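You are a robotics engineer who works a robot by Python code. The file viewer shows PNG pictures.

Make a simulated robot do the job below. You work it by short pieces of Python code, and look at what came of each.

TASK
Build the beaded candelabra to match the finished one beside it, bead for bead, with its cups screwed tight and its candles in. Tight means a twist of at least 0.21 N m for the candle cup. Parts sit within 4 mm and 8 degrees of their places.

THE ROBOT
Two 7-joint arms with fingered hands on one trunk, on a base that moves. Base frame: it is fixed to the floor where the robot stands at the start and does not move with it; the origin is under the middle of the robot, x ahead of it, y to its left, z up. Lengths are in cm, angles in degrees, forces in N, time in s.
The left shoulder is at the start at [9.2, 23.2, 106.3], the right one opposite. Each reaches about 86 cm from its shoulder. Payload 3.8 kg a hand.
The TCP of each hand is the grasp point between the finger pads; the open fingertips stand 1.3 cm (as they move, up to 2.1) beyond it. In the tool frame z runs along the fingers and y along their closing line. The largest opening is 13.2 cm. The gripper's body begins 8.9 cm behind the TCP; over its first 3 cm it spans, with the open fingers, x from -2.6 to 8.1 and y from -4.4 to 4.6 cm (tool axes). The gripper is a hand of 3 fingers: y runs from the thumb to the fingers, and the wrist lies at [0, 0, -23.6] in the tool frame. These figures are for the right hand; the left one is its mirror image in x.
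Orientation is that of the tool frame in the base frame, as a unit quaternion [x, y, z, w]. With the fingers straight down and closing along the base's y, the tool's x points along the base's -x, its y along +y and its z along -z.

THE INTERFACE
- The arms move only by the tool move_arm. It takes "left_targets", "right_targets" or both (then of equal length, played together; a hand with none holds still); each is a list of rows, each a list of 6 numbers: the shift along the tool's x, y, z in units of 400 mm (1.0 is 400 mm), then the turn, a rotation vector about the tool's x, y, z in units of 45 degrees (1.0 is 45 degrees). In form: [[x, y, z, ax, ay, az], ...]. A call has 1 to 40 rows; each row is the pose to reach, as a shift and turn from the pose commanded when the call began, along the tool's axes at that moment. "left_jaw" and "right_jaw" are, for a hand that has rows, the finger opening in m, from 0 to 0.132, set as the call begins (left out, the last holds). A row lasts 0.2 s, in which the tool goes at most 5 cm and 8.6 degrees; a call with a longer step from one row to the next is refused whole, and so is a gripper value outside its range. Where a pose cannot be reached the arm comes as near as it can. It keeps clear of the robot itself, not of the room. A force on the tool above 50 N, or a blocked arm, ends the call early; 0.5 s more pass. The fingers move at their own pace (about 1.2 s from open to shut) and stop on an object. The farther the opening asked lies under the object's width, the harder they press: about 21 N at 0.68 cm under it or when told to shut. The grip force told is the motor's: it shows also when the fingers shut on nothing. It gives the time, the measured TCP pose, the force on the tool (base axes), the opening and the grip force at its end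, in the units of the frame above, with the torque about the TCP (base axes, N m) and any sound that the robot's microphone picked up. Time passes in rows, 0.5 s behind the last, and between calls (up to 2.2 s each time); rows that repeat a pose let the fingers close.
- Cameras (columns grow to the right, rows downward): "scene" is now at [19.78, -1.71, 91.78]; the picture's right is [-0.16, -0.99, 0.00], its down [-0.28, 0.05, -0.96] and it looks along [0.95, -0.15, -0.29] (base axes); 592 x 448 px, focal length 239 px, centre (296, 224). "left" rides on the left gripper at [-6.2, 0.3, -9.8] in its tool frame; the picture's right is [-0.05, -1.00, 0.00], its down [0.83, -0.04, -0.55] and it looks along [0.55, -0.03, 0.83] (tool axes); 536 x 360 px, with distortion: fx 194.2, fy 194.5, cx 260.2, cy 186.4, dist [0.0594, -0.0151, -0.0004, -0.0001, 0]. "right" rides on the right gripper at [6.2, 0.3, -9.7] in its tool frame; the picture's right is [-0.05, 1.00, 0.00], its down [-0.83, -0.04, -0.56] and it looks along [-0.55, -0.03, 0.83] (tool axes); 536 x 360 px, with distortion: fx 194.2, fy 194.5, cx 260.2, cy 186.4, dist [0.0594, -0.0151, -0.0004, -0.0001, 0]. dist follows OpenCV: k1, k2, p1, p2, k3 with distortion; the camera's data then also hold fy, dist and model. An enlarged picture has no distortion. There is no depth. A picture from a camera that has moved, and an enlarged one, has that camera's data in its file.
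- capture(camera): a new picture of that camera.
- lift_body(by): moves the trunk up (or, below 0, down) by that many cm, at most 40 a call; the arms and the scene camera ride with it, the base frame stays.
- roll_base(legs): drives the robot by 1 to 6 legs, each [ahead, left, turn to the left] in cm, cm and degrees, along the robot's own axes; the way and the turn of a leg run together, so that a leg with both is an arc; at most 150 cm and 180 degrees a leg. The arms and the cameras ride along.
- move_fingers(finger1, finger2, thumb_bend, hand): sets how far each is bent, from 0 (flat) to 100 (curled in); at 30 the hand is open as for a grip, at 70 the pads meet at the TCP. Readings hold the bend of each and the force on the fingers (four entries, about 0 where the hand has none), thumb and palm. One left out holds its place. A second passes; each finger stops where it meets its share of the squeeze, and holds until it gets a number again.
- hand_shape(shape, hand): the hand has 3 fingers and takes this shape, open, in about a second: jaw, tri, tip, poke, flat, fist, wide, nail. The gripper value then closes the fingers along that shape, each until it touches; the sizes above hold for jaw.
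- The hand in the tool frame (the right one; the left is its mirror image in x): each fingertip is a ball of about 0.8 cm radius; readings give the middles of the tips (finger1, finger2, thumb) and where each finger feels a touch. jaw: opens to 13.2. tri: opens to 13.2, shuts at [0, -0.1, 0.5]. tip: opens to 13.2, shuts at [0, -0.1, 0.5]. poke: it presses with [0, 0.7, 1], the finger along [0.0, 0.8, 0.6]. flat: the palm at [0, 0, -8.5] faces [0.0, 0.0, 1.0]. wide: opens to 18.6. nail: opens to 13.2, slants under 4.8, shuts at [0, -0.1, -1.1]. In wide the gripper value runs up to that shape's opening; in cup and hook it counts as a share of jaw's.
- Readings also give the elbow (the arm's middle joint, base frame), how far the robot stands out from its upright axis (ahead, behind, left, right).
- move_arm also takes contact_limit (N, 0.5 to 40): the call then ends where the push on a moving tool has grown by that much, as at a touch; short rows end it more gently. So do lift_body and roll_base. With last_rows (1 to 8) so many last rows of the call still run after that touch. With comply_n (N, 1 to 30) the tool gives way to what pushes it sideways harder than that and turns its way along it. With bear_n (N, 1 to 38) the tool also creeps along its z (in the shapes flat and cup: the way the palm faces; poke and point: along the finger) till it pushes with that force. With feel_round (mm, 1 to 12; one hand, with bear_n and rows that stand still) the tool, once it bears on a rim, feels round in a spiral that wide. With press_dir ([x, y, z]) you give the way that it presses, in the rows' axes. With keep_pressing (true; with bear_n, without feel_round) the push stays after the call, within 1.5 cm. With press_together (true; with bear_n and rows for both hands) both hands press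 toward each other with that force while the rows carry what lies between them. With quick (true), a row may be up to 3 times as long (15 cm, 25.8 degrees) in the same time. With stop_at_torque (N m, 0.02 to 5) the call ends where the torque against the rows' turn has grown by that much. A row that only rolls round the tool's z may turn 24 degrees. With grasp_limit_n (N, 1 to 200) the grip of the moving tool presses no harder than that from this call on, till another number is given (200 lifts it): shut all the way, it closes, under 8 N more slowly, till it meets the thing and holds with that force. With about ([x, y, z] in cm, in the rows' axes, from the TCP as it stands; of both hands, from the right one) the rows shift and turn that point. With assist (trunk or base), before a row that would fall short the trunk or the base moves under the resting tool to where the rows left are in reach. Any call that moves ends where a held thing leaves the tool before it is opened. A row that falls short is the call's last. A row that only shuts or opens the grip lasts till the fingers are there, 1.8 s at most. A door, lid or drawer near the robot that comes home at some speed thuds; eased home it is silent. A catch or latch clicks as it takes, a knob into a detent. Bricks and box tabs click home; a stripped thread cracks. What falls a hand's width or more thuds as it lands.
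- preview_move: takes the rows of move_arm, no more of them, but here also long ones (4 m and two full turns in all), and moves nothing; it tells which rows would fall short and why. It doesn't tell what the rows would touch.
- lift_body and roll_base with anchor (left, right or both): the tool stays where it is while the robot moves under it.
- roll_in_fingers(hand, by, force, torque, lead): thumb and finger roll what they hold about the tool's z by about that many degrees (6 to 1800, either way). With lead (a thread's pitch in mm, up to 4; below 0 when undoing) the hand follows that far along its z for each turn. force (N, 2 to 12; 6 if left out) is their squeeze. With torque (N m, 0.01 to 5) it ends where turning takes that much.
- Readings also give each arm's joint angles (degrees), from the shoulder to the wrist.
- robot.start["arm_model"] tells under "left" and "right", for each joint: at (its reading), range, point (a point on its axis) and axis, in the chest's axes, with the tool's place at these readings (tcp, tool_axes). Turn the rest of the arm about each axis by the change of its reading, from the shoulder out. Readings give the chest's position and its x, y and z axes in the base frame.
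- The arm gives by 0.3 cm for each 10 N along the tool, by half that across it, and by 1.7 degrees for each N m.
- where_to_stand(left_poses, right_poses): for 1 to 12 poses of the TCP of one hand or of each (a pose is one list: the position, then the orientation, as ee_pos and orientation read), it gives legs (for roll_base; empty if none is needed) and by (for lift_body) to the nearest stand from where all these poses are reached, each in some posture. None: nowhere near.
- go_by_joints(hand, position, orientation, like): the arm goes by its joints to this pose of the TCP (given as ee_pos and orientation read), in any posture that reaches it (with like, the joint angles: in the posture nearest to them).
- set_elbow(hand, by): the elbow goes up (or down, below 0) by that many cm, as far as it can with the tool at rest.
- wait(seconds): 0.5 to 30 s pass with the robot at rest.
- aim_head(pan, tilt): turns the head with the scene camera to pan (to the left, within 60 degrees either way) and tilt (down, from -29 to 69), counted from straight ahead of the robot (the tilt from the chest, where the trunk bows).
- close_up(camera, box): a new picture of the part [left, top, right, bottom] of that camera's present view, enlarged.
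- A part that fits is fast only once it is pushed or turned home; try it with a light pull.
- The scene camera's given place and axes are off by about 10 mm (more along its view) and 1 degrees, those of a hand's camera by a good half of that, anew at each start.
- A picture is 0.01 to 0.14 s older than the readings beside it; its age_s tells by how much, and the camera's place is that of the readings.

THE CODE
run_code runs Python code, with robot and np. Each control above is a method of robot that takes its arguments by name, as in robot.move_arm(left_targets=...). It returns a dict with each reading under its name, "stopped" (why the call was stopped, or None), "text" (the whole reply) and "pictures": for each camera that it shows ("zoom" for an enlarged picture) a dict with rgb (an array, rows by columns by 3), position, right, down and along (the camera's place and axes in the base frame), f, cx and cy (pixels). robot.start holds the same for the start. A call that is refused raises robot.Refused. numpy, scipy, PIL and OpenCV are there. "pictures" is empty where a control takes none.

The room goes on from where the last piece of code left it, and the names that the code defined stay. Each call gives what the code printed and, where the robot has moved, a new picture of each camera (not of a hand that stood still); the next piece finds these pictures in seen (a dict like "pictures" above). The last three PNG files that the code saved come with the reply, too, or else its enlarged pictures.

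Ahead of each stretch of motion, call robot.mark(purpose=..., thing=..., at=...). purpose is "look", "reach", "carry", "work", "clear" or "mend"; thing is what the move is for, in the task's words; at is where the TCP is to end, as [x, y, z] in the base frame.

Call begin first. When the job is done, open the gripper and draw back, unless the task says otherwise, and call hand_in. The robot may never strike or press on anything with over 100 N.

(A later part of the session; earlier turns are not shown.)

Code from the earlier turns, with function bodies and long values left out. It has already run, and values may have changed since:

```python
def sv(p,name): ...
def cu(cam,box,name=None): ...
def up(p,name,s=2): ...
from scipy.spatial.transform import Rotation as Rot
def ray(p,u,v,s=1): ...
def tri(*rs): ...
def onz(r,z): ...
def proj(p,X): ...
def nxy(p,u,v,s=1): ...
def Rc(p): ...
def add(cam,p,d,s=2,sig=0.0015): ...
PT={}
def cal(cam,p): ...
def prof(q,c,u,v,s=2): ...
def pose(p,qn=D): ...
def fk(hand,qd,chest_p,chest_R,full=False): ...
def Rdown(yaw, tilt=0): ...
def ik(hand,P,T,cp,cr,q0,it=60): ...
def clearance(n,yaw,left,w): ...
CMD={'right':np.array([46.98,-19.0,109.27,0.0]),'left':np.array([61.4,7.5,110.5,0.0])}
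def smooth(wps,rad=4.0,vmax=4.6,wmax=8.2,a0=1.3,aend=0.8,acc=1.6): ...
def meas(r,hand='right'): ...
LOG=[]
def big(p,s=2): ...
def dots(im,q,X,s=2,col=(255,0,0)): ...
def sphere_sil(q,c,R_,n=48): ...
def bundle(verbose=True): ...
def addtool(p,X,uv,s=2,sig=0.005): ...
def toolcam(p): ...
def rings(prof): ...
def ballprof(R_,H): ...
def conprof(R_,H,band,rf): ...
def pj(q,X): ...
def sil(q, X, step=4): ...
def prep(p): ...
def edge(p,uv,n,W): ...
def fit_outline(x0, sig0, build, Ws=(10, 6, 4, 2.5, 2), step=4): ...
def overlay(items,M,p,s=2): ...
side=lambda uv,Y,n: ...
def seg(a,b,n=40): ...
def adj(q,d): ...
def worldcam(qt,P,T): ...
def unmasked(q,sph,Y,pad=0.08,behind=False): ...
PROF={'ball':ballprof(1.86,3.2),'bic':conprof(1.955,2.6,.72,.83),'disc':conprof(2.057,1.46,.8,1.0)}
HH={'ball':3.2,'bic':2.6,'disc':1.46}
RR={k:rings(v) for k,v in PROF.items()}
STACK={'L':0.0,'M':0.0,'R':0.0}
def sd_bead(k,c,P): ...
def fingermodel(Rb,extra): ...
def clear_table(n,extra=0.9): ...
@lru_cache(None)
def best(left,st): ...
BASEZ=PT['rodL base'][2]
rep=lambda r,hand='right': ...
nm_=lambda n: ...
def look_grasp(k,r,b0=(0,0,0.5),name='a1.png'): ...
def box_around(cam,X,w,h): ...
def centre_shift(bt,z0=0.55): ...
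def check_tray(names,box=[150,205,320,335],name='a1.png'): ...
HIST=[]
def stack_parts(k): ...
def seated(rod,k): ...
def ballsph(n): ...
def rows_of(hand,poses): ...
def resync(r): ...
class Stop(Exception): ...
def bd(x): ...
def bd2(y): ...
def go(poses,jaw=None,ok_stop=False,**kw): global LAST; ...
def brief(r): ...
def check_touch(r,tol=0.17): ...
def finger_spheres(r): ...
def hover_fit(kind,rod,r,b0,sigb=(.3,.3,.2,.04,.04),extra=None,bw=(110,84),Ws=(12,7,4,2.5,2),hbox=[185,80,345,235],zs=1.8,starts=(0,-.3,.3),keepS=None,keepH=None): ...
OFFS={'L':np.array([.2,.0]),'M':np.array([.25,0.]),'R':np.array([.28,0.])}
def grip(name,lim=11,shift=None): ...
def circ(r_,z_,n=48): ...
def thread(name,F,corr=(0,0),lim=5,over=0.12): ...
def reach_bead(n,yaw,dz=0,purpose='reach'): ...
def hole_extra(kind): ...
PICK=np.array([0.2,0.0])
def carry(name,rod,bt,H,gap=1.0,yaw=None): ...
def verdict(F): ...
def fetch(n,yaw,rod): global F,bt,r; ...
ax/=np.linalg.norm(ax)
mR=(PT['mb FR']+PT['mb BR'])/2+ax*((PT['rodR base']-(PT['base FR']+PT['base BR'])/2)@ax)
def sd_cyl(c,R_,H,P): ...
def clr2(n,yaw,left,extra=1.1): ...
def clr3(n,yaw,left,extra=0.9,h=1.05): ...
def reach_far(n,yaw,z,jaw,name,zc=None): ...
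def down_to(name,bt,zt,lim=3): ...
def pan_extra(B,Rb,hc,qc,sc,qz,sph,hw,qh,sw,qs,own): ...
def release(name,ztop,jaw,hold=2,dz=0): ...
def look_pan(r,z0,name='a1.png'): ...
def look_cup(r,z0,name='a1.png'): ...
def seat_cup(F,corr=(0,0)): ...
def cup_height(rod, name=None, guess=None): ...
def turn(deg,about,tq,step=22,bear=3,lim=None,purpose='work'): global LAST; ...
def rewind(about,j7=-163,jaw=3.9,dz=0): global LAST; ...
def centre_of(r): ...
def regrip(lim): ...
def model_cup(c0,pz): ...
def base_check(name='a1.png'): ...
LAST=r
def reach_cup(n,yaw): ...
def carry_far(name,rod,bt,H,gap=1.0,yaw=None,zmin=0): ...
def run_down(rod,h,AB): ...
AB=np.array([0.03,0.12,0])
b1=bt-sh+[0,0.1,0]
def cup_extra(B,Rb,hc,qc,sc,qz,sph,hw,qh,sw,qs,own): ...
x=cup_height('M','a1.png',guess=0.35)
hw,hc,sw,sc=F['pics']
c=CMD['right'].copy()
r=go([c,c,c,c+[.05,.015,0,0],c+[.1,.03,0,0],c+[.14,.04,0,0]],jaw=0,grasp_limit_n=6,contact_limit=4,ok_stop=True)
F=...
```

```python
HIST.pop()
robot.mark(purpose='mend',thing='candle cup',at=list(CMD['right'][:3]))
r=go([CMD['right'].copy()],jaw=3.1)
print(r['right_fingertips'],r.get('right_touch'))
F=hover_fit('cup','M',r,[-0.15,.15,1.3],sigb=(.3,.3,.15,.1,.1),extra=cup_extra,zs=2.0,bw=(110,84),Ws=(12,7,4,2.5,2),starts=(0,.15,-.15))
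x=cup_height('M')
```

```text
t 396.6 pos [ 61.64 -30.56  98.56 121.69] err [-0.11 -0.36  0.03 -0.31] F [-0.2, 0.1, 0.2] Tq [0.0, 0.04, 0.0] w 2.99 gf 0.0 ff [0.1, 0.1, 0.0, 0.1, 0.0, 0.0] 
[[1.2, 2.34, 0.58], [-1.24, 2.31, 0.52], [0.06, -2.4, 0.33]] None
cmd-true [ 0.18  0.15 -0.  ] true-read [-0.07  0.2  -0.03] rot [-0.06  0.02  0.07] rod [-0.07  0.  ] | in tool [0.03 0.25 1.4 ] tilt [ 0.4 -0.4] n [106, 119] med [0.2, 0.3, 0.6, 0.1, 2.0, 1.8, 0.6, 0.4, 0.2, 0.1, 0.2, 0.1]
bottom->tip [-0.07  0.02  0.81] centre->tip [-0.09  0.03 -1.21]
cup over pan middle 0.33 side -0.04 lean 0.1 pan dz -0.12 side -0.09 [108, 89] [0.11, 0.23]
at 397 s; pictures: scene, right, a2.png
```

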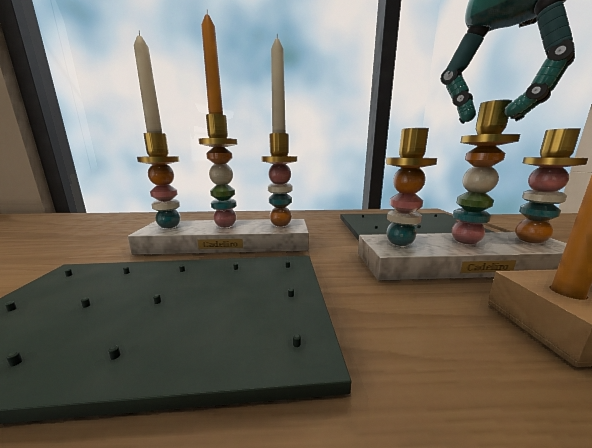

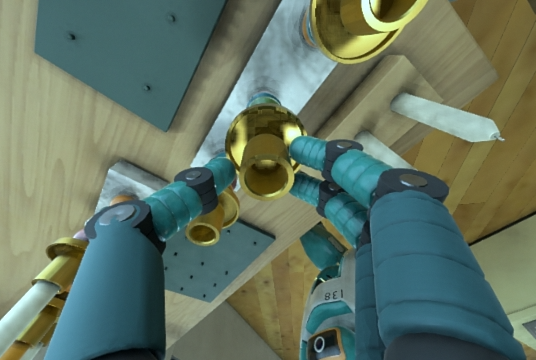

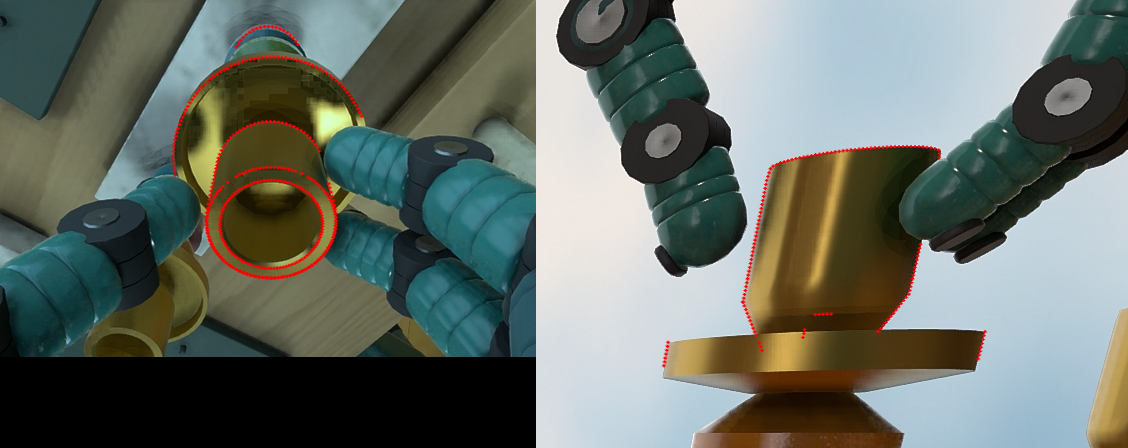

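```python
HIST.pop()
robot.mark(purpose='work',thing='candle cup',at=list(CMD['right'][:3]+[-.15,-.15,-.75]))
c=CMD['right']+np.r_[Rdown(122)@np.array([0.07,0.2,0.75]),0]
r=go([(CMD['right']+c)/2,c]); r=regrip(10)
AB=np.r_[centre_of(r)[:2],0]*0.5+[-0.02,0.04,0]
r=turn(328,AB,0.15,lim=10)
x2=cup_height('M','a2.png',guess=0.25)
```

```text
t 397.4 pos [ 61.67 -30.73  97.96 121.69] err [ 0.05 -0.36  0.18 -0.31] F [0.5, 0.0, 0.6] Tq [-0.02, -0.01, -0.02] w 2.99 gf 0.1 ff [0.0, 0.1, 0.0, 0.0, 0.0, 0.0] 
t 398.3 pos [ 61.69 -30.73  97.95 121.69] err [ 0.07 -0.36  0.17 -0.31] F [0.5, 0.6, -0.5] Tq [-0.04, -0.03, -0.03] w 2.23 gf 7.3 ff [3.1, 2.9, 0.0, 0.0, 6.1, 0.1] 
   centre [-0.03  0.1   2.08]
t 402.2 pos [  61.51  -30.6    97.65 -206.35] err [-0.08 -0.28  0.06 -0.35] F [1.5, 1.8, 1.9] Tq [0.01, 0.0, 0.01] w 2.34 gf 9.6 ff [5.1, 4.1, 0.0, 0.0, 10.3, 0.0] 
   turned 328.0 dz -0.3 j7 164.3 tips [[1.2, 1.78, 0.53], [-1.14, 1.86, 0.51], [-0.01, -1.87, 0.4]]
cup over pan middle 0.24 side -0.04 lean 0.1 pan dz -0.12 side -0.08 [84, 89] [0.17, 0.28]
at 402 s; pictures: scene, right, a2.png
```

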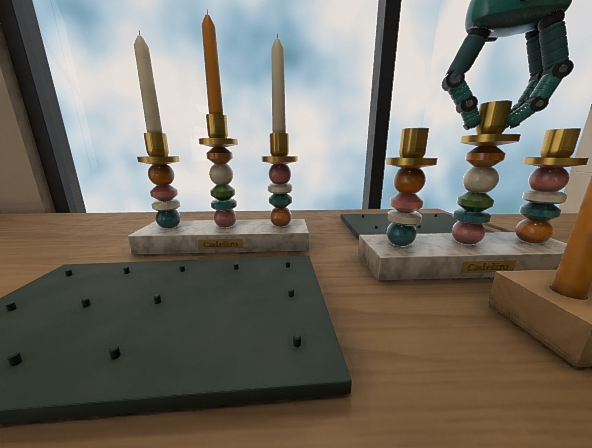

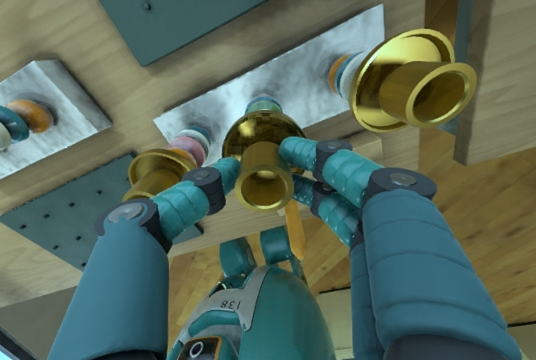

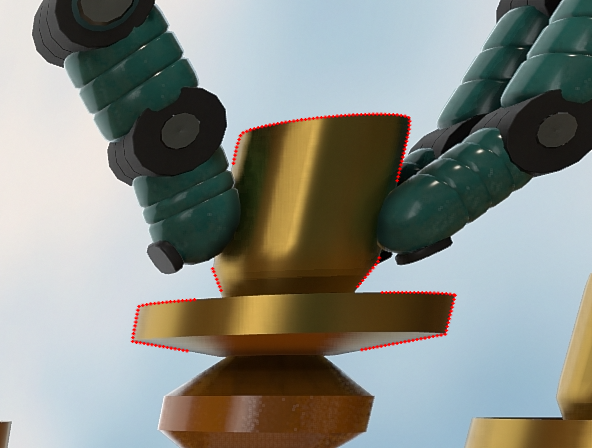

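```python
def run_down(rod,h,AB,lim=11):
    for k in range(5):
        r=rewind(AB,j7=-165); r=regrip(lim)
        if h<0.0: return h
        r=turn(330,AB,0.1,step=23.6,bear=0,lim=lim)
        h=cup_height(rod,'a1.png',guess=h-0.09)[0]
        assert not r['stopped']
h=run_down('M',x2[0],AB)
r=turn(272,AB,0.3,step=8,bear=0,lim=22)
x=cup_height('M','a1.png',guess=-0.05); base_check('a2.png')
```

```text
t 406.7 pos [ 61.62 -30.75  97.64 123.03] err [ 0.   -0.38  0.05 -0.27] F [0.0, -0.1, 0.2] Tq [0.04, 0.03, 0.03] w 4.01 gf 0.1 ff [0.0, 0.1, 0.0, 0.0, 0.0, 0.0] 
t 408.0 pos [ 61.58 -30.76  97.66 122.87] err [-0.04 -0.39  0.07 -0.43] F [-0.3, -1.8, -0.3] Tq [-0.03, 0.0, -0.02] w 2.33 gf 6.2 ff [1.7, 0.2, 0.0, 0.0, 1.2, 0.0] 
   centre [-0.23  0.05  2.22]
t 411.7 pos [  61.51  -30.73   97.51 -206.82] err [-0.08 -0.41 -0.08 -0.12] F [0.2, 0.3, 0.5] Tq [0.0, 0.01, 0.03] w 2.35 gf 7.8 ff [3.6, 3.4, 0.0, 0.1, 6.3, 0.0] 
   turned 330.0 dz -0.15 j7 164.9 tips [[1.17, 1.72, 0.48], [-1.17, 1.82, 0.54], [-0.02, -2.12, 0.43]]
cup over pan middle 0.15 side -0.04 lean -0.1 pan dz -0.12 side -0.08 [85, 87] [0.15, 0.24]
t 416.8 pos [ 61.52 -30.75  97.51 122.77] err [-0.1  -0.38 -0.08 -0.43] F [-0.2, -0.6, -0.3] Tq [0.02, -0.01, -0.01] w 3.9 gf 0.1 ff [0.1, 0.0, 0.0, 0.1, 0.1, 0.0] 
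t 418.1 pos [ 61.54 -30.75  97.5  122.77] err [-0.08 -0.38 -0.09 -0.43] F [1.2, 0.7, -0.7] Tq [-0.02, 0.01, 0.02] w 2.16 gf 10.8 ff [3.1, 2.5, 0.1, 0.0, 6.5, 0.0] 
   centre [-0.09  0.14  2.11]
t 421.4 pos [  61.51  -30.7    97.46 -207.29] err [-0.08 -0.38 -0.13 -0.49] F [0.4, 2.4, -0.3] Tq [0.01, 0.03, 0.03] w 2.09 gf 11.1 ff [4.9, 4.2, 0.0, 0.1, 10.8, 0.1] 
   turned 330.0 dz -0.04 j7 165.1 tips [[1.23, 1.67, 0.44], [-1.22, 1.81, 0.5], [-0.02, -1.97, 0.38]]
cup over pan middle 0.05 side -0.04 lean -0.0 pan dz -0.11 side -0.09 [80, 89] [0.11, 0.24]
t 426.0 pos [ 61.66 -30.69  97.61 122.93] err [ 0.04 -0.32  0.02 -0.37] F [0.2, -0.2, 1.1] Tq [-0.01, -0.02, 0.0] w 3.95 gf 0.0 ff [0.1, 0.1, 0.0, 0.0, 0.0, 0.0] 
t 427.4 pos [ 61.64 -30.7   97.62 123.03] err [ 0.02 -0.33  0.03 -0.27] F [-0.1, 0.2, -0.8] Tq [-0.02, 0.02, 0.01] w 2.38 gf 10.8 ff [4.9, 4.0, 0.1, 0.0, 9.0, 0.0] 
   centre [-0.11  0.11  2.07]
t 431.2 pos [  61.59  -30.69   97.5  -206.82] err [-0.   -0.37 -0.09 -0.12] F [1.5, 0.1, 0.6] Tq [-0.06, -0.01, 0.02] w 2.34 gf 11.7 ff [5.1, 4.3, 0.1, 0.1, 9.1, 0.1] 
   turned 330.0 dz -0.12 j7 164.7 tips [[1.21, 1.71, 0.52], [-1.18, 1.78, 0.54], [-0.06, -1.96, 0.28]]
cup over pan middle -0.04 side -0.03 lean -0.0 pan dz -0.13 side -0.08 [76, 89] [0.15, 0.21]
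t 436.3 pos [ 61.72 -30.74  97.61 122.77] err [ 0.1  -0.37  0.02 -0.23] F [-0.9, -0.1, -0.1] Tq [0.02, 0.0, 0.01] w 3.9 gf 0.0 ff [0.0, 0.0, 0.0, 0.1, 0.1, 0.1] 
t 437.6 pos [ 61.71 -30.76  97.62 122.61] err [ 0.09 -0.39  0.03 -0.39] F [-0.5, 0.3, -0.2] Tq [-0.01, 0.01, 0.0] w 2.22 gf 7.9 ff [2.5, 3.1, 0.0, 0.0, 5.4, 0.1] 
   centre [-0.02  0.11  2.07]
t 446.4 pos [  61.45  -30.5    97.49 -148.68] err [-0.06 -0.21 -0.1   0.32] F [0.7, 2.3, 0.5] Tq [-0.02, -0.04, 0.3] w 2.15 gf 20.6 ff [13.1, 10.1, 0.1, 0.1, 22.1, 0.0] 
   turned 272.0 dz -0.13 j7 107.2 tips [[1.25, 1.6, 0.44], [-1.19, 1.82, 0.49], [-0.07, -1.83, 0.41]]
cup over pan middle -0.04 side -0.04 lean -0.1 pan dz -0.17 side -0.11 [63, 88] [0.26, 0.14]
base shift [-0.05  0.08] turn 0.28
at 446 s; pictures: scene, right, a1.png, a2.png
```

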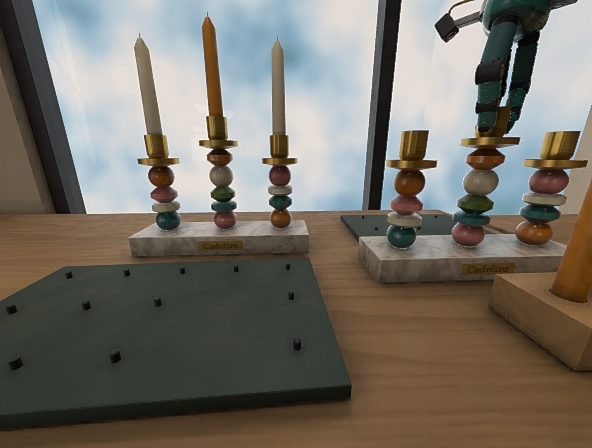

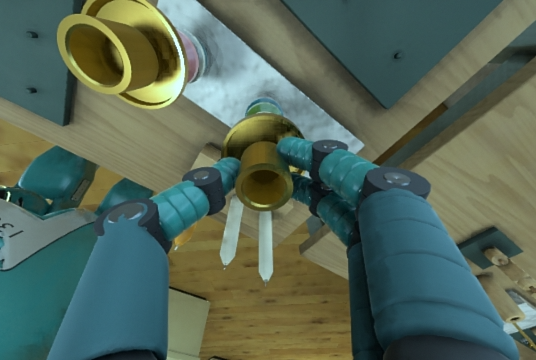

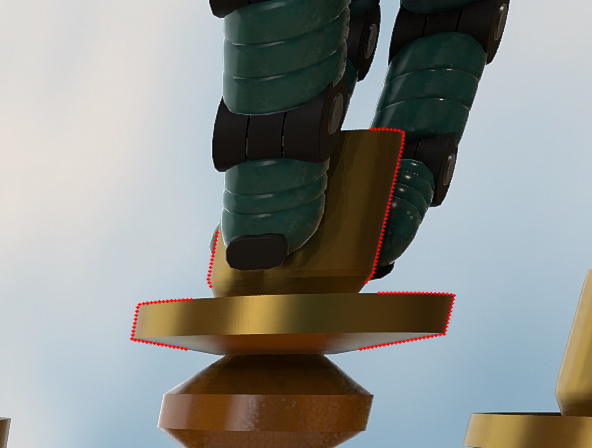

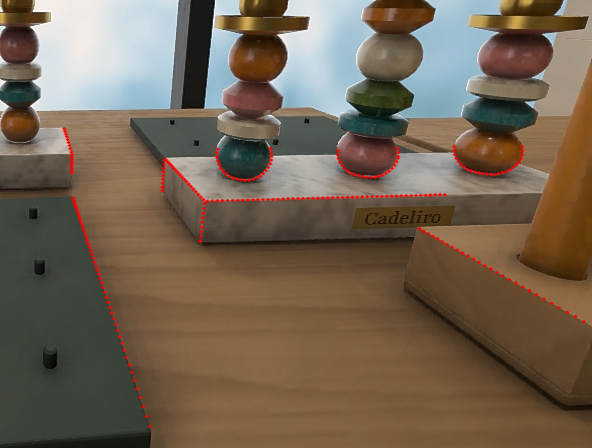

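```python
mc=cu('scene',[120,0,320,151]); q=cal('scene',mc); im=big(mc)
print({k:PT[k].round(2) for k in ('wick','wick2','wick3','cb FL')})
def candprof(L): return [(0.97,-L/2),(1.04,-L/2+.12),(1.04,L/2-1.25),(0.3,L/2)]
TOPS={}
for nme,c0,z in (('R',mR,109.0),('M',mR+ax*9.47,111.6),('L',mR+ax*18.94,109.0)):
    v=c0[:2]-q['position'][:2]; v/=np.linalg.norm(v); lat=np.array([-v[1],v[0],0])
    bd=lambda x:[(mc,q,rings([(x[2],-9),(x[2],-1.25),(0.3,0)])+np.r_[c0[:2],z+x[0]]+lat*x[1],lambda uv,Y,n:n[:,1]<0.5,'hull')]
    x,M,rs=fit_outline(np.array([0,0,1.04]),np.array([.4,.2,.05]),bd,Ws=(8,4,2),step=2); TOPS[nme]=z+x[0]; print(nme,'wax top',round(z+x[0],2),x[1:].round(2),np.median(np.abs(rs[0])).round(2))
CP=np.array(LAST['chest position']);CR=np.array(LAST['chest axes']).T; print(CP)
for p in ([47.05,-38.9,97],[47.05,-38.9,87.4],[48.2,-27.9,97],[48.2,-27.9,87.4],[53,-39.5,106],[60.3,-39.9,106.5],[54,-29,109],[61.4,-30.5,109],[61.4,-30.5,114],[62.5,-21,112]):
    q_,e,a=ik('right',np.array(p),Rdown(-96),CP,CR,LAST['right_joint angles']); print(p,q_.round(0),round(e,2),round(a,1))
```

```text
{'wick': array([ 48.19, -27.83,  94.47]), 'wick2': array([ 47.59, -33.3 ,  94.47]), 'wick3': array([ 47.03, -38.82,  94.47]), 'cb FL': array([ 44.56, -24.49,  81.91])}
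R wax top 109.01 [-0.04  0.94] 0.49
M wax top 111.66 [0.   0.94] 0.48
L wax top 109.07 [0.06 0.94] 0.47
[1.9270e+01 1.0000e-01 1.0656e+02]
[47.05, -38.9, 97] [103. 125. -60. 131. 117. -92.  41.] 0.0 0.0
[47.05, -38.9, 87.4] [ 93. 124. -70. 137. 105. -74.  42.] 0.0 0.0
[48.2, -27.9, 97] [110. 104. -55. 137. 118. -95.  69.] 0.0 0.0
[48.2, -27.9, 87.4] [ 97. 103. -62. 143. 102. -82.  71.] 0.0 0.0
[53, -39.5, 106] [ 114.  109.  -54.  111.  117. -112.   43.] 0.0 0.0
[60.3, -39.9, 106.5] [ 122.   97.  -65.   96.  110. -113.   38.] 0.0 0.0
[54, -29, 109] [ 133.   93.  -65.  112.  123. -113.   63.] 0.0 0.0
[61.4, -30.5, 109] [ 136.   87.  -74.   97.  115. -112.   52.] 0.0 0.0
[61.4, -30.5, 114] [ 151.   84.  -88.   89.  119. -114.   48.] 0.0 0.0
[62.5, -21, 112] [ 144.   73.  -78.   91.  119. -111.   61.] 0.0 0.0
at 446 s; pictures: 506_zoom.png
```

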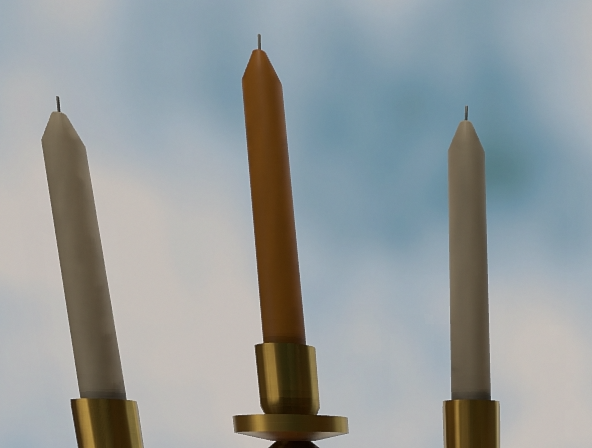

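```python
c=CMD['right'].copy()
robot.mark(purpose='clear',thing='candle cup',at=[c[0],c[1],c[2]+6])
r=go([c],jaw=3.9)
r=robot.lift_body(by=6); LAST=r; m_,T_=meas(r); print(m_.round(2),np.degrees(T_[:2,2]).round(2),r['chest position'],r['stopped'],r['right_joint angles'],r['left_ee_pos'])
CMD['right']=m_+[.2,.25,0,.25]
g=np.r_[PT['wick3'][:2]+PICK+[0.05,0],87.5,-96]; a=g.copy(); a[2]=101
P=smooth([CMD['right'],a,g],rad=3,aend=0.4,acc=1.2,vmax=4)
print(robot.preview_move(right_targets=rows_of('right',P))['text']); print(P.round(1))
```

```text
t 447.6 pos [  61.38  -30.71   97.53 -149.04] err [-0.13 -0.42 -0.06 -0.04] F [-0.3, -0.6, 0.2] Tq [-0.01, 0.01, 0.01] w 3.86 gf 0.0 ff [0.0, 0.0, 0.0, 0.0, 0.0, 0.1] 
[  61.62  -30.6   103.38 -149.04] [0.18 0.64] [17.45, -0.04, 112.85] None [88.4, 79.5, -41.6, 104.5, 100.3, -108.9, 107.5] [48.05, 46.01, 108.85]
every row is in reach
right fingertips at the last pose, as now bent (base frame): [[49.8, -38.0, 87.1], [49.4, -40.4, 87.0], [44.0, -38.6, 87.2]]
[[  61.1  -30.7  103.3 -146.3]
 [  59.8  -31.5  103.1 -141.5]
 [  57.9  -32.7  102.7 -134.4]
 [  55.8  -33.9  102.4 -126.8]
 [  53.6  -35.1  102.  -119.1]
 [  51.5  -36.3  101.7 -111.5]
 [  49.4  -37.6  101.3 -103.8]
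 [  47.5  -38.7   99.4  -96.7]
 [  47.3  -38.8   95.7  -96. ]
 [  47.3  -38.8   92.   -96. ]
 [  47.3  -38.8   89.4  -96. ]
 [  47.3  -38.8   87.9  -96. ]
 [  47.3  -38.8   87.5  -96. ]]
at 449 s; pictures: scene, right, left
```

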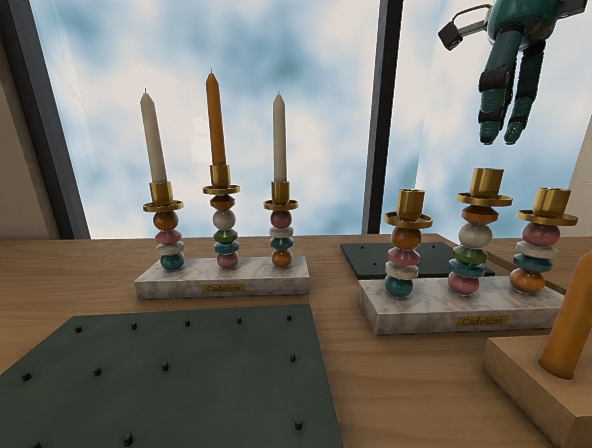

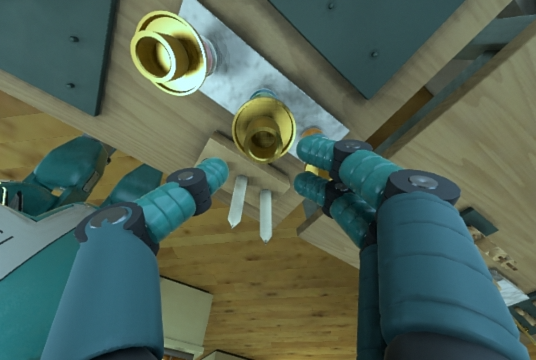

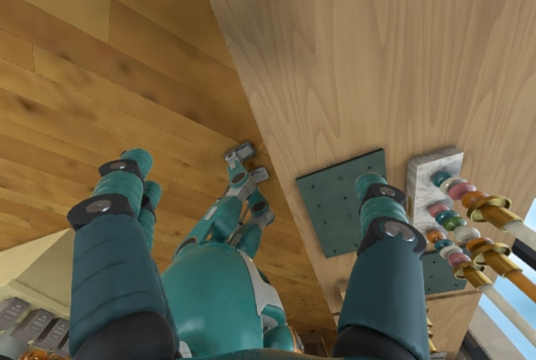

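```python
print([np.degrees(l[2][1][:2,2]).round(2) for l in LOG[-8:]])
def candprof(L): return [(0.97,-L/2),(1.05,-L/2+.12),(1.04,-L/2+2.2),(0.87,L/2-1.25),(0.3,L/2)]
LC=14.6; PROF['cand']=candprof(LC); RR['cand']=rings(PROF['cand']); HH['cand']=LC
def look_candle(r,name='a1.png'):
    hp=cu('right',[165,100,365,358]); qt=toolcam(hp); fs=finger_spheres(r); Fm=np.diag([-1,1,-1]); z0=r['right_ee_pos'][2]-(93.8-LC/2)
    T=Rot.from_quat(r['right_orientation']).as_matrix()
    def bd(x):
        Rb=T.T@Rot.from_rotvec([x[3],x[4],0]).as_matrix()
        return [(hp,qt,RR['cand']@Rb.T+x[:3],lambda uv,Y,n:unmasked(qt,fs,Y)&(Y[:,2]<z0+LC/2-3),'hull')]
    best_=None
    for x0 in ([0,0],[.3,0],[-.3,0],[0,.3],[0,-.3]):
        x,M,rs=fit_outline(np.r_[x0,z0,0,0],np.array([.5,.5,.05,.01,.01]),bd,Ws=(14,7,3,2),step=3); sco=(np.abs(rs[0])<.7).sum()
        if best_ is None or sco>best_[0]: best_=(sco,x,M,rs)
    _,x,M,rs=best_
    print('in tool',x[:3].round(2),'z0',round(z0,2),'tilt',np.degrees(x[3:]).round(1),len(rs[0]),np.median(np.abs(rs[0])).round(2)); sv(overlay(bd(x),M,hp,2),name); return x[:3]
robot.mark(purpose='reach',thing='white candle',at=list(g[:3]))
r=go(P,jaw=3.9); print(np.degrees(meas(r)[1][:2,2]).round(2),r['right_joint angles'])
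bt=look_candle(r)
```

```text
[array([0.17, 0.3 ]), array([0.01, 0.26]), array([0.01, 0.26]), array([-0.15,  0.21]), array([0.12, 0.46]), array([0.06, 0.36]), array([0.01, 0.26]), array([0.21, 0.53])]
t 451.9 pos [ 46.9  -38.86  87.58 -96.49] err [-0.38 -0.04  0.08 -0.49] F [-0.4, -0.4, -0.6] Tq [-0.03, 0.01, 0.0] w 3.86 gf 0.2 ff [0.0, 0.0, 0.0, 0.1, 0.0, 0.1] 
[0.27 0.39] [56.9, 114.8, -53.1, 133.7, 96.9, -63.4, 46.3]
in tool [-0.06  0.11  1.07] z0 1.08 tilt [-0.6 -0.2] 142 0.18
at 452 s; pictures: scene, right, a1.png
```

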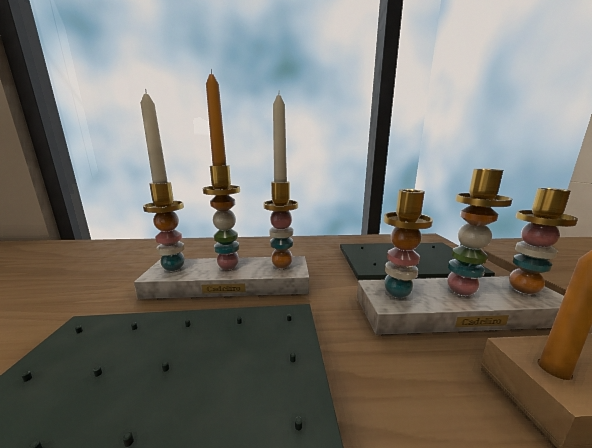

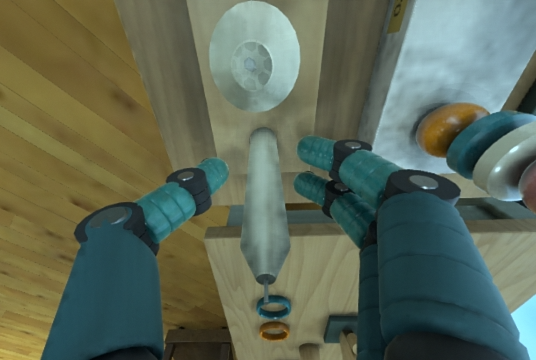

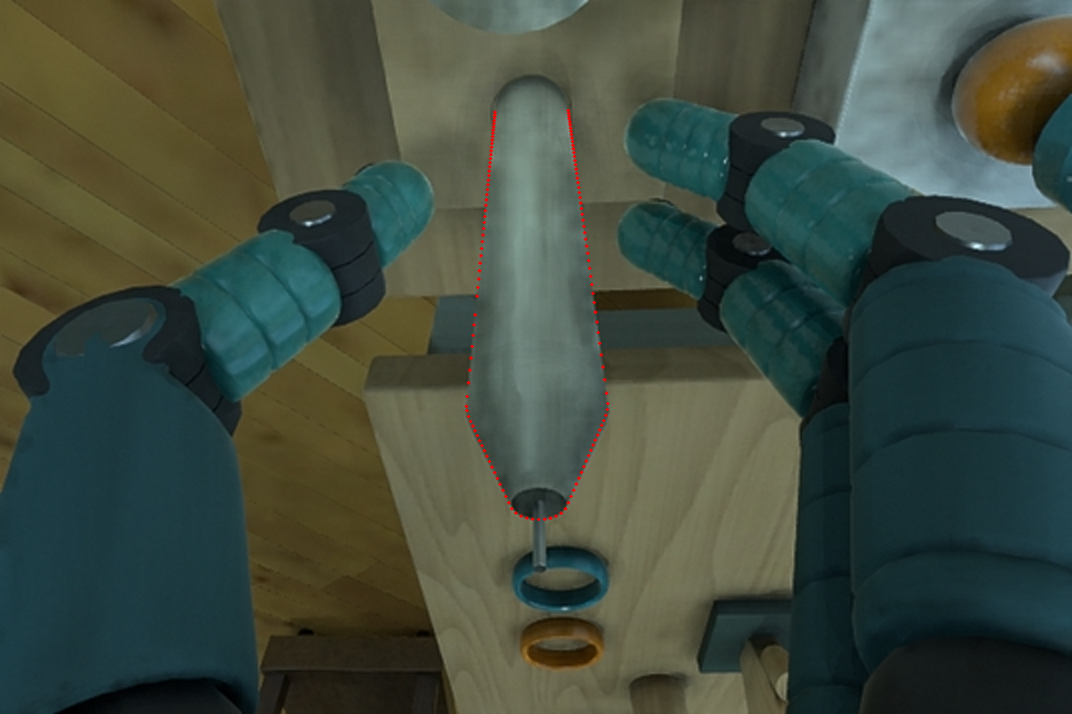

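```python
CUPTOP={k:BASEZ+STACK[k]-0.6-0.05+4.04 for k in 'LMR'}; print(CUPTOP)
def carry_candle(name,rod,bt,yaw=-96,gap=1.2,via=None):
    c=CMD['right'].copy(); off=Rdown(yaw)@np.array(bt); tip=PT['rod%s top'%rod]
    hv=np.r_[tip[:2]-off[:2]+OFFS[rod],CUPTOP[rod]+gap+LC/2+bt[2],yaw]; zc=hv[2]+1.8
    wp=[c,c+[0,0,9,0]]+(via if via is not None else [np.r_[c[0]+3.5,c[1]+(hv[1]-c[1])*.3,zc,yaw]])+[np.r_[hv[:2],zc,yaw],hv]
    P=smooth(wp,rad=[3]+[3]*(len(wp)-4)+[1.5],a0=0.6,aend=0.35,acc=0.9,vmax=4)
    t_=robot.preview_move(right_targets=rows_of('right',P))['text']; assert 'every row is in reach' in t_,t_
    robot.mark(purpose='carry',thing=name,at=list(hv[:3]))
    return go(P)
def candle_fit(rod,r,b0,Ws=(12,7,4,2.5,2),starts=((0,0),(.25,0),(-.25,0),(0,.3),(0,-.3))):
    P0=np.array(r['right_ee_pos']); T0=Rot.from_quat(r['right_orientation']).as_matrix(); fs=finger_spheres(r); c0=np.r_[PT['rod%s top'%rod][:2],CUPTOP[rod]]
    hc=cu('right',[205,80,325,200]); hw=cu('right',[140,40,400,330]); sc=cu('scene',box_around('scene',c0+[0,0,0.6],130,99)); sw=cu('scene',box_around('scene',c0+[0,0,5],250,190))
    qtc,qtw=toolcam(hc),toolcam(hw); qsc,qsw=cal('scene',sc),cal('scene',sw); C=[PT[k] for k in ('base FL','base BL','base FR')]; C.append(C[1]+C[2]-C[0])
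    st=[(np.r_[PT['rod%s top'%k][:2],BASEZ+h],2.95 if h>STACK[k]-1.6 else 2.15) for k in 'LMR' for h in np.arange(1,STACK[k]+3,1.0)]
    def pose(x):
        T=Rot.from_rotvec(x[3:6]).as_matrix()@T0; P=P0+x[:3]
        return P,T,P+T@x[12:15],T@Rot.from_rotvec([x[15],x[16],0]).as_matrix()@np.diag([-1,1,-1])
    def build(x):
        P,T,B,Rb=pose(x); qc=worldcam(qtc,P,T); qh=worldcam(qtw,P,T); qz=adj(qsc,x[6:12]); qs=adj(qsw,x[6:12]); X=RR['cand'].copy(); X[X[:,2]<-LC/2+.5,2]-=x[19]; X=X@Rb.T+B; c=c0+np.r_[x[17:19],0]
        sph=[(P+T@a,R_) for a,R_ in fs]; own=sph+[(B+Rb[:,2]*z,1.08) for z in np.arange(-6.4,7,.6)]
        it=[(hc,qc,X,lambda uv,Y,n:unmasked(qc,sph,Y),'hull'),(sc,qz,X,lambda uv,Y,n:unmasked(qz,sph,Y)&(Y[:,2]>c[2]+.3),'hull'),(hw,qh,X,lambda uv,Y,n:unmasked(qh,sph,Y),'hull'),(sw,qs,X,lambda uv,Y,n:unmasked(qs,sph,Y,behind=True)&(Y[:,2]>c[2]+.3)&(Y[:,2]<P[2]+5),'hull')]
        it+=[(hc,qc,circ(R_,z_,100)+c,lambda uv,Y,n:unmasked(qc,own,Y,.05),'line') for R_,z_ in ((1.48,0),(2.89,-3.4))]
        it+=[(sc,qz,RR['cup']+c-[0,0,2.02],lambda uv,Y,n:(Y[:,2]>c[2]-2.9),'hull')]
        it+=[(hw,qh,seg(C[a],C[b],60),lambda uv,Y,n:unmasked(qh,own+st,Y,.1),'line') for a,b in ((0,1),(0,2),(1,3),(2,3))]
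        return it
    sg=np.r_[[.2]*3,[.002]*3,[.08]*3,[.0015]*3,.2,.2,.1,.03,.03,.05,.05,.2]; best_=None
    for dy,dz in starts:
        x0=np.r_[-.1,.25+dy,dz,np.zeros(9),b0,0,0,0,0,0]
        x,M,rs=fit_outline(x0,sg,build,Ws=Ws); sco=sum((np.abs(a)<0.8).sum() for a in rs)
        if best_ is None or sco>best_[0]: best_=(sco,x,M,rs)
    _,x,M,rs=best_; P,T,B,Rb=pose(x); it=build(x); c=c0+np.r_[x[17:19],0]; bot=B-Rb[:,2]*(LC/2+x[19]); d=c-bot
    print('cmd-true',(CMD['right'][:3]-P).round(2),'true-read',x[:3].round(2),'cup',x[17:19].round(2),'in tool',x[12:15].round(2),'len',round(LC+x[19],2),'tilt',np.degrees(Rb[:2,2]).round(1),[len(a) for a in rs],[round(float(np.median(np.abs(a))),1) for a in rs if len(a)])
    print('foot->mouth',d.round(2),'centre->mouth',(c-B).round(2))
    im=np.zeros((448,536+592,3),np.uint8); im[:357,:536]=overlay(it,M,hc,1); im[:,536:]=overlay(it,M,sc,1); sv(im,'a2.png')
    return dict(x=x,P=P,T=T,B=B,Rb=Rb,d=d,dc=c-B,rod=rod,L=LC+x[19],pics=(hw,hc,sw,sc))
r=grip('white candle',lim=12)
b1=bt+[0,0.1,0]
r=carry_candle('white candle','R',b1)
F=candle_fit('R',r,b1)
```

```text
{'L': np.float64(96.43274900241092), 'M': np.float64(99.03274900241092), 'R': np.float64(96.43274900241092)}
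t 453.4 pos [ 46.89 -38.9   87.58 -96.49] err [-0.39 -0.08  0.08 -0.49] F [-0.2, 0.6, 1.5] Tq [0.0, 0.0, 0.02] w 1.06 gf 6.4 ff [1.0, 0.3, 0.0, 0.0, 1.1, 0.0] 
   tips [[1.17, 1.13, 0.65], [-1.18, 1.24, 0.45], [0.05, -1.8, 0.49]] touch [[0.61, 0.57, 0.57], None, [-0.17, -1.0, 0.49]]
Traceback (most recent call last):
  File "code113", line 37, in <module>
    r=grip('white candle',lim=12)
  File "code51", line 20, in grip
    print('   tips',r['right_fingertips'],'touch',r.get('right_touch')); check_touch(r)
                                                                         ~~~~~~~~~~~^^^
  File "code47", line 27, in check_touch
    t_=r.get('right_touch'); assert t_ and all(a is not None for a in t_),'touch missing'
                                    ^^^^^^^^^^^^^^^^^^^^^^^^^^^^^^^^^^^^^
AssertionError: touch missing
at 453 s; pictures: scene, right
```

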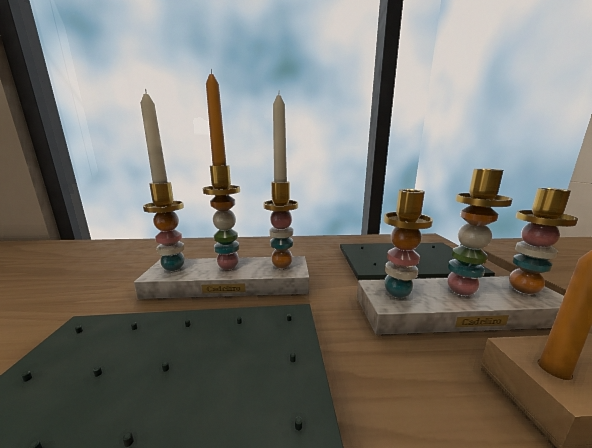

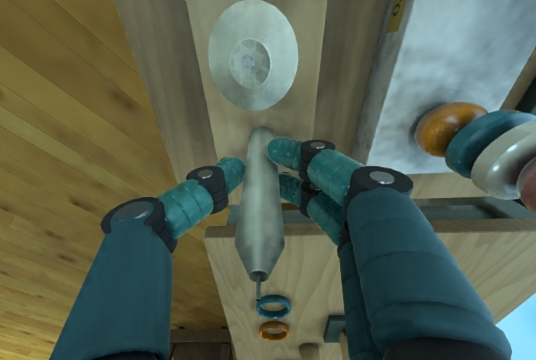

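```python
r=go([CMD['right'].copy()]); print(r['right_fingertips'],r.get('right_touch'),centre_of(r).round(2)); check_touch(r,tol=0.3)
bt=look_candle(r)
r=carry_candle('white candle','R',bt)
F=candle_fit('R',r,bt)
```

```text
t 454.1 pos [ 46.88 -38.9   87.55 -96.49] err [-0.4  -0.08  0.05 -0.49] F [0.4, 0.8, -0.6] Tq [0.0, -0.03, -0.02] w 1.01 gf 9.6 ff [3.1, 4.4, 0.1, 0.0, 7.5, 0.0] 
[[1.26, 1.04, 0.49], [-1.21, 1.21, 0.49], [-0.05, -1.6, 0.4]] [[0.65, 0.7, 0.57], [-0.68, 0.73, 0.57], [-0.03, -0.88, 0.38]] [-0.05  0.04  1.64]
in tool [-0.01  0.06  1.07] z0 1.05 tilt [-0.5  0.1] 115 0.24
t 457.4 pos [ 60.11 -40.07 106.08 -96.49] err [-0.5  -0.29  0.08 -0.49] F [-0.5, 0.8, -0.5] Tq [0.0, 0.0, -0.02] w 1.01 gf 11.5 ff [4.5, 6.6, 0.0, 0.1, 10.2, 0.1] 
cmd-true [ 0.52  0.03 -0.24] true-read [-0.02  0.26  0.17] cup [ 0.01 -0.02] in tool [0.01 0.07 1.08] len 14.93 tilt [ 0.4 -0.8] [108, 144, 93, 96, 58, 76, 89, 0, 16, 16, 0] [0.2, 0.3, 0.3, 0.1, 1.2, 0.6, 0.1, 0.5, 0.3]
foot->mouth [ 0.17 -0.22 -1.11] centre->mouth [ 0.11 -0.12 -8.74]
at 457 s; pictures: scene, right, a1.png, a2.png
```

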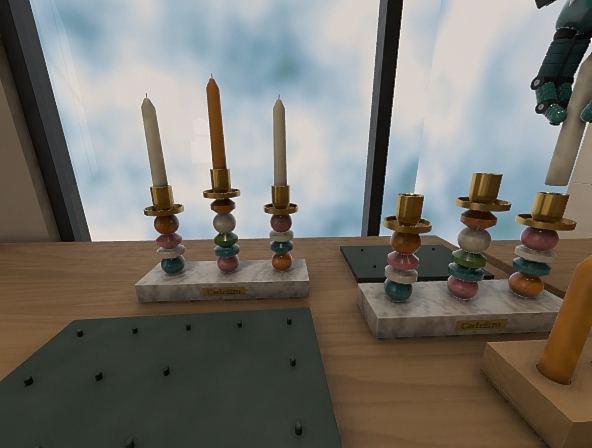

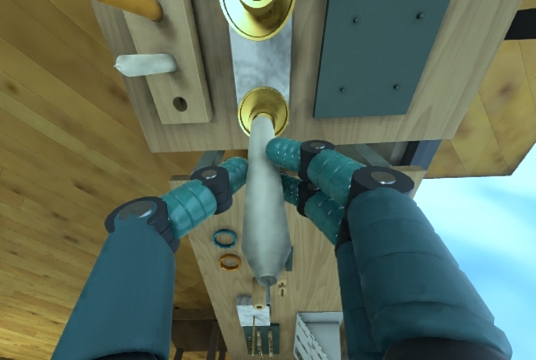

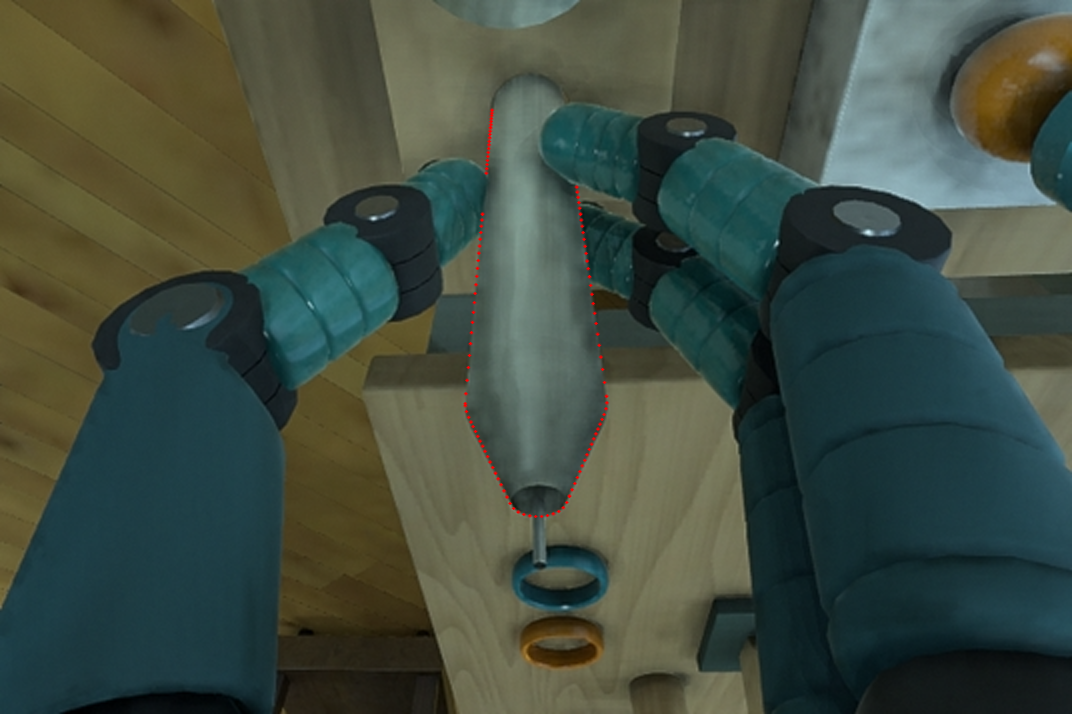

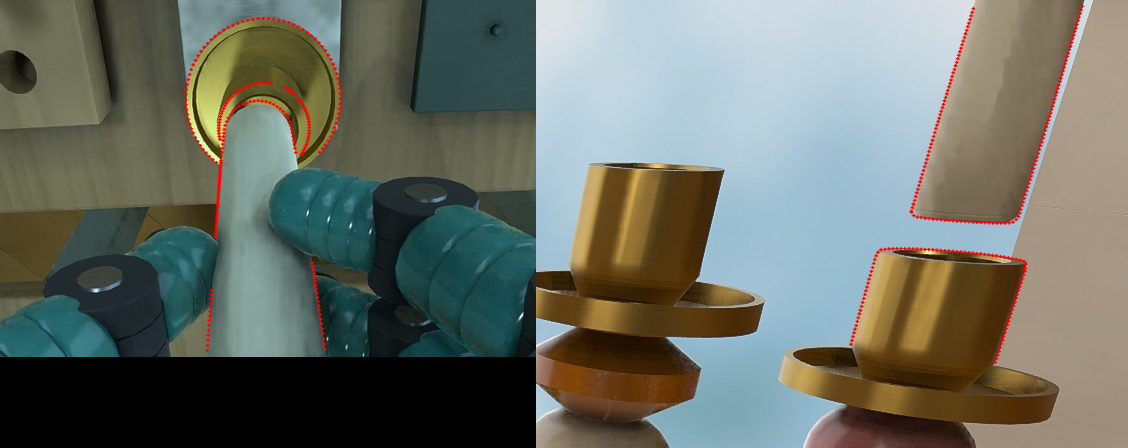

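```python
import inspect
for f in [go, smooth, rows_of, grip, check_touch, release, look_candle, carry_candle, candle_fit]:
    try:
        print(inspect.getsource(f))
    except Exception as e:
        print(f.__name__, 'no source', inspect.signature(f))
print(CMD, meas(LAST))
print(F.keys())
for k in F: 
    if k!='P': print(k, F[k])
```

```text
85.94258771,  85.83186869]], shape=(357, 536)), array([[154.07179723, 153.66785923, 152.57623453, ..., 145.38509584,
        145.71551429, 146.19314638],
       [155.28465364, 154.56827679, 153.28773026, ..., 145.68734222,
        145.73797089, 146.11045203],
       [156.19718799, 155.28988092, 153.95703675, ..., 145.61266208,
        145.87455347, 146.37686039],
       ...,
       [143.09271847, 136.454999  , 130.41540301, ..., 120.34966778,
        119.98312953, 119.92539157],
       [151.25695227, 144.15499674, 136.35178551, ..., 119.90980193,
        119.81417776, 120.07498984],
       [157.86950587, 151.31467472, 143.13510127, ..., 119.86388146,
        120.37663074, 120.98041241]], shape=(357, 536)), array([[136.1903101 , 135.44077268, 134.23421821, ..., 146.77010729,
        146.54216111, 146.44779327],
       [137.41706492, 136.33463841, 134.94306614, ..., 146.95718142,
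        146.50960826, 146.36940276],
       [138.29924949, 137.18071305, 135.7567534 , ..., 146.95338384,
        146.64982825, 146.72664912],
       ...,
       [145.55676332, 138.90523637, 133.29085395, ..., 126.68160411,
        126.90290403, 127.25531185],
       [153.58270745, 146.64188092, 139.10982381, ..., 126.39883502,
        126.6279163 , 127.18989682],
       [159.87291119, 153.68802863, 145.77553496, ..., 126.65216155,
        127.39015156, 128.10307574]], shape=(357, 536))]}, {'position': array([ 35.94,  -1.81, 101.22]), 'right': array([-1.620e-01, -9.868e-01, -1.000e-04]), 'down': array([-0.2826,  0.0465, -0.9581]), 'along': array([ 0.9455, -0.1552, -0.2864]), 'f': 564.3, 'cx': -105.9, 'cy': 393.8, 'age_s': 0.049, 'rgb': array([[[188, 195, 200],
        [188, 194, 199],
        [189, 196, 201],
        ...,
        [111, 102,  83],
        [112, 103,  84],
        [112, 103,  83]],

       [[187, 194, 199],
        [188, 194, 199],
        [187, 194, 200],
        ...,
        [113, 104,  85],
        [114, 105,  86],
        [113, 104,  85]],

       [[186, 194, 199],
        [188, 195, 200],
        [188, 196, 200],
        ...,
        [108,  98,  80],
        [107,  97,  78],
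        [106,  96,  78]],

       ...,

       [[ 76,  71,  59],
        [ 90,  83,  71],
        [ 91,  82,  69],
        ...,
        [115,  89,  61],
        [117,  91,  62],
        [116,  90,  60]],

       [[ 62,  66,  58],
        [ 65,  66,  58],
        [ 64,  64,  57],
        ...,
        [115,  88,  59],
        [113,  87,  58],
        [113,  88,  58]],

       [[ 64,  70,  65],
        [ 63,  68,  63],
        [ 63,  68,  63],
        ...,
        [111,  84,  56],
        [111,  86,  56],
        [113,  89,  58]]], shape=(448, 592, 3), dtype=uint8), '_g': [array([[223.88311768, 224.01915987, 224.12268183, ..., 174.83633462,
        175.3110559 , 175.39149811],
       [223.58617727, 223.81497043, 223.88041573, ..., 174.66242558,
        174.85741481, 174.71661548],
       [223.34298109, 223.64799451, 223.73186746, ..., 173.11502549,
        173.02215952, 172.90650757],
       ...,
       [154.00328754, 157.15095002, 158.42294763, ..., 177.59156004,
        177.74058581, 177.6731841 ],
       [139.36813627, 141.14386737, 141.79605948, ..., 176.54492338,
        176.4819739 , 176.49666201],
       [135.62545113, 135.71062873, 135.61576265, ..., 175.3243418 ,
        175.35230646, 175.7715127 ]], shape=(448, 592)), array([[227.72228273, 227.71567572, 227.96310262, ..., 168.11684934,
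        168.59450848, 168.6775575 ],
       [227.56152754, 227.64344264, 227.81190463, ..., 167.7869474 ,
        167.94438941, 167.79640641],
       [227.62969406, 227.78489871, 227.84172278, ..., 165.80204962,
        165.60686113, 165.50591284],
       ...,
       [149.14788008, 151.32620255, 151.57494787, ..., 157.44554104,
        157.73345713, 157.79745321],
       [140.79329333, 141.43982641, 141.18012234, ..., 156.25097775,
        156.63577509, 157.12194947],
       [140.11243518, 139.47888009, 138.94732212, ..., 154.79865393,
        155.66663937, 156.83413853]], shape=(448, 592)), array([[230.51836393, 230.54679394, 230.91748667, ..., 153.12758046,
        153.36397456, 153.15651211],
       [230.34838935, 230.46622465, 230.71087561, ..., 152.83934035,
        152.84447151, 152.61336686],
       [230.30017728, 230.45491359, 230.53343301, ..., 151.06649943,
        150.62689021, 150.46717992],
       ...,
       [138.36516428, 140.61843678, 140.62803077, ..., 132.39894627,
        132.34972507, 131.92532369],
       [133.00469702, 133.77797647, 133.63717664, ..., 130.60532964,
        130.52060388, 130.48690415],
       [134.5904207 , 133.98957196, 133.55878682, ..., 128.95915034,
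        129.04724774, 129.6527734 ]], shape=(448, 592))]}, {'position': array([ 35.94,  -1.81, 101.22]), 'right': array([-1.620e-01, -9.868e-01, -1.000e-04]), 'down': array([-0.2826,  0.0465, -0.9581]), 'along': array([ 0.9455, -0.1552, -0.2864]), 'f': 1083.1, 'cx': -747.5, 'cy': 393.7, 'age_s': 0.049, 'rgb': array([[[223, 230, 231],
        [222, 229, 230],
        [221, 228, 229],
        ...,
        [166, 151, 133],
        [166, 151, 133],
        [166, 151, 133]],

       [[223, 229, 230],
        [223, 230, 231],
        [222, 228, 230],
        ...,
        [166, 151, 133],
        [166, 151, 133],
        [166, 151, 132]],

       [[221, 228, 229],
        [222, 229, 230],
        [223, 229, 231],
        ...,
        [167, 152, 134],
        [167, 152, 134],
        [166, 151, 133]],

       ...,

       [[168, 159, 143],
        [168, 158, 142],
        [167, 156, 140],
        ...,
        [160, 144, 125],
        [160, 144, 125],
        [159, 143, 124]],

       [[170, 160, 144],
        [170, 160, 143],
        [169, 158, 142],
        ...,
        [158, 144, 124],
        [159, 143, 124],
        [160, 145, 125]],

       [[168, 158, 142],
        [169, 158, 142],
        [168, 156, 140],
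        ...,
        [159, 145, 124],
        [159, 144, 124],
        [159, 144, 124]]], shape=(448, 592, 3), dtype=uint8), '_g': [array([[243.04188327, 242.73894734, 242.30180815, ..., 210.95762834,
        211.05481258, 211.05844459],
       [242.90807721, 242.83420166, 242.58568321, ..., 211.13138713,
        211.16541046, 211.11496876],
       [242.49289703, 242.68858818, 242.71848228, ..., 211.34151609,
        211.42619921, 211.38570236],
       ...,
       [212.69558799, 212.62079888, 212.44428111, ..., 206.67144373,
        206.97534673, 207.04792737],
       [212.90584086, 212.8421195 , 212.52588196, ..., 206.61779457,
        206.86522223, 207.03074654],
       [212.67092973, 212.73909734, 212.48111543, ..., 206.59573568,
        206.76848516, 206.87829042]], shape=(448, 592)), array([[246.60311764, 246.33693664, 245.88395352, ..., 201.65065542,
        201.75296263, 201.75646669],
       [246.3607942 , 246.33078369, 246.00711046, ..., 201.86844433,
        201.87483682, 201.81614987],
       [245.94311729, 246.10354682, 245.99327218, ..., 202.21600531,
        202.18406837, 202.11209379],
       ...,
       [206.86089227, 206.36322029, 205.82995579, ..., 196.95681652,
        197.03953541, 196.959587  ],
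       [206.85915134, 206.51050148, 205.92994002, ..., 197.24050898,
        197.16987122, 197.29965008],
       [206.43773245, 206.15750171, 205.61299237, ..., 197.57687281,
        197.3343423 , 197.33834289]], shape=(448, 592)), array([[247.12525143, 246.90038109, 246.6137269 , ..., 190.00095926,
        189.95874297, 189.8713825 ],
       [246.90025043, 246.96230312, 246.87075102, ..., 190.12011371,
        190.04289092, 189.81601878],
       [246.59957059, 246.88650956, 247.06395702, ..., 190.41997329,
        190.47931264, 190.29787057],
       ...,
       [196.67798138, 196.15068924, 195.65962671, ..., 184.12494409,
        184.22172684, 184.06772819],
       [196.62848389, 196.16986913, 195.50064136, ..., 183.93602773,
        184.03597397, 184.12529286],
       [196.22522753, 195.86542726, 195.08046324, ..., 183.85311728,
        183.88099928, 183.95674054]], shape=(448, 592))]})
at 457 s; pictures: none, as the robot has not moved
```

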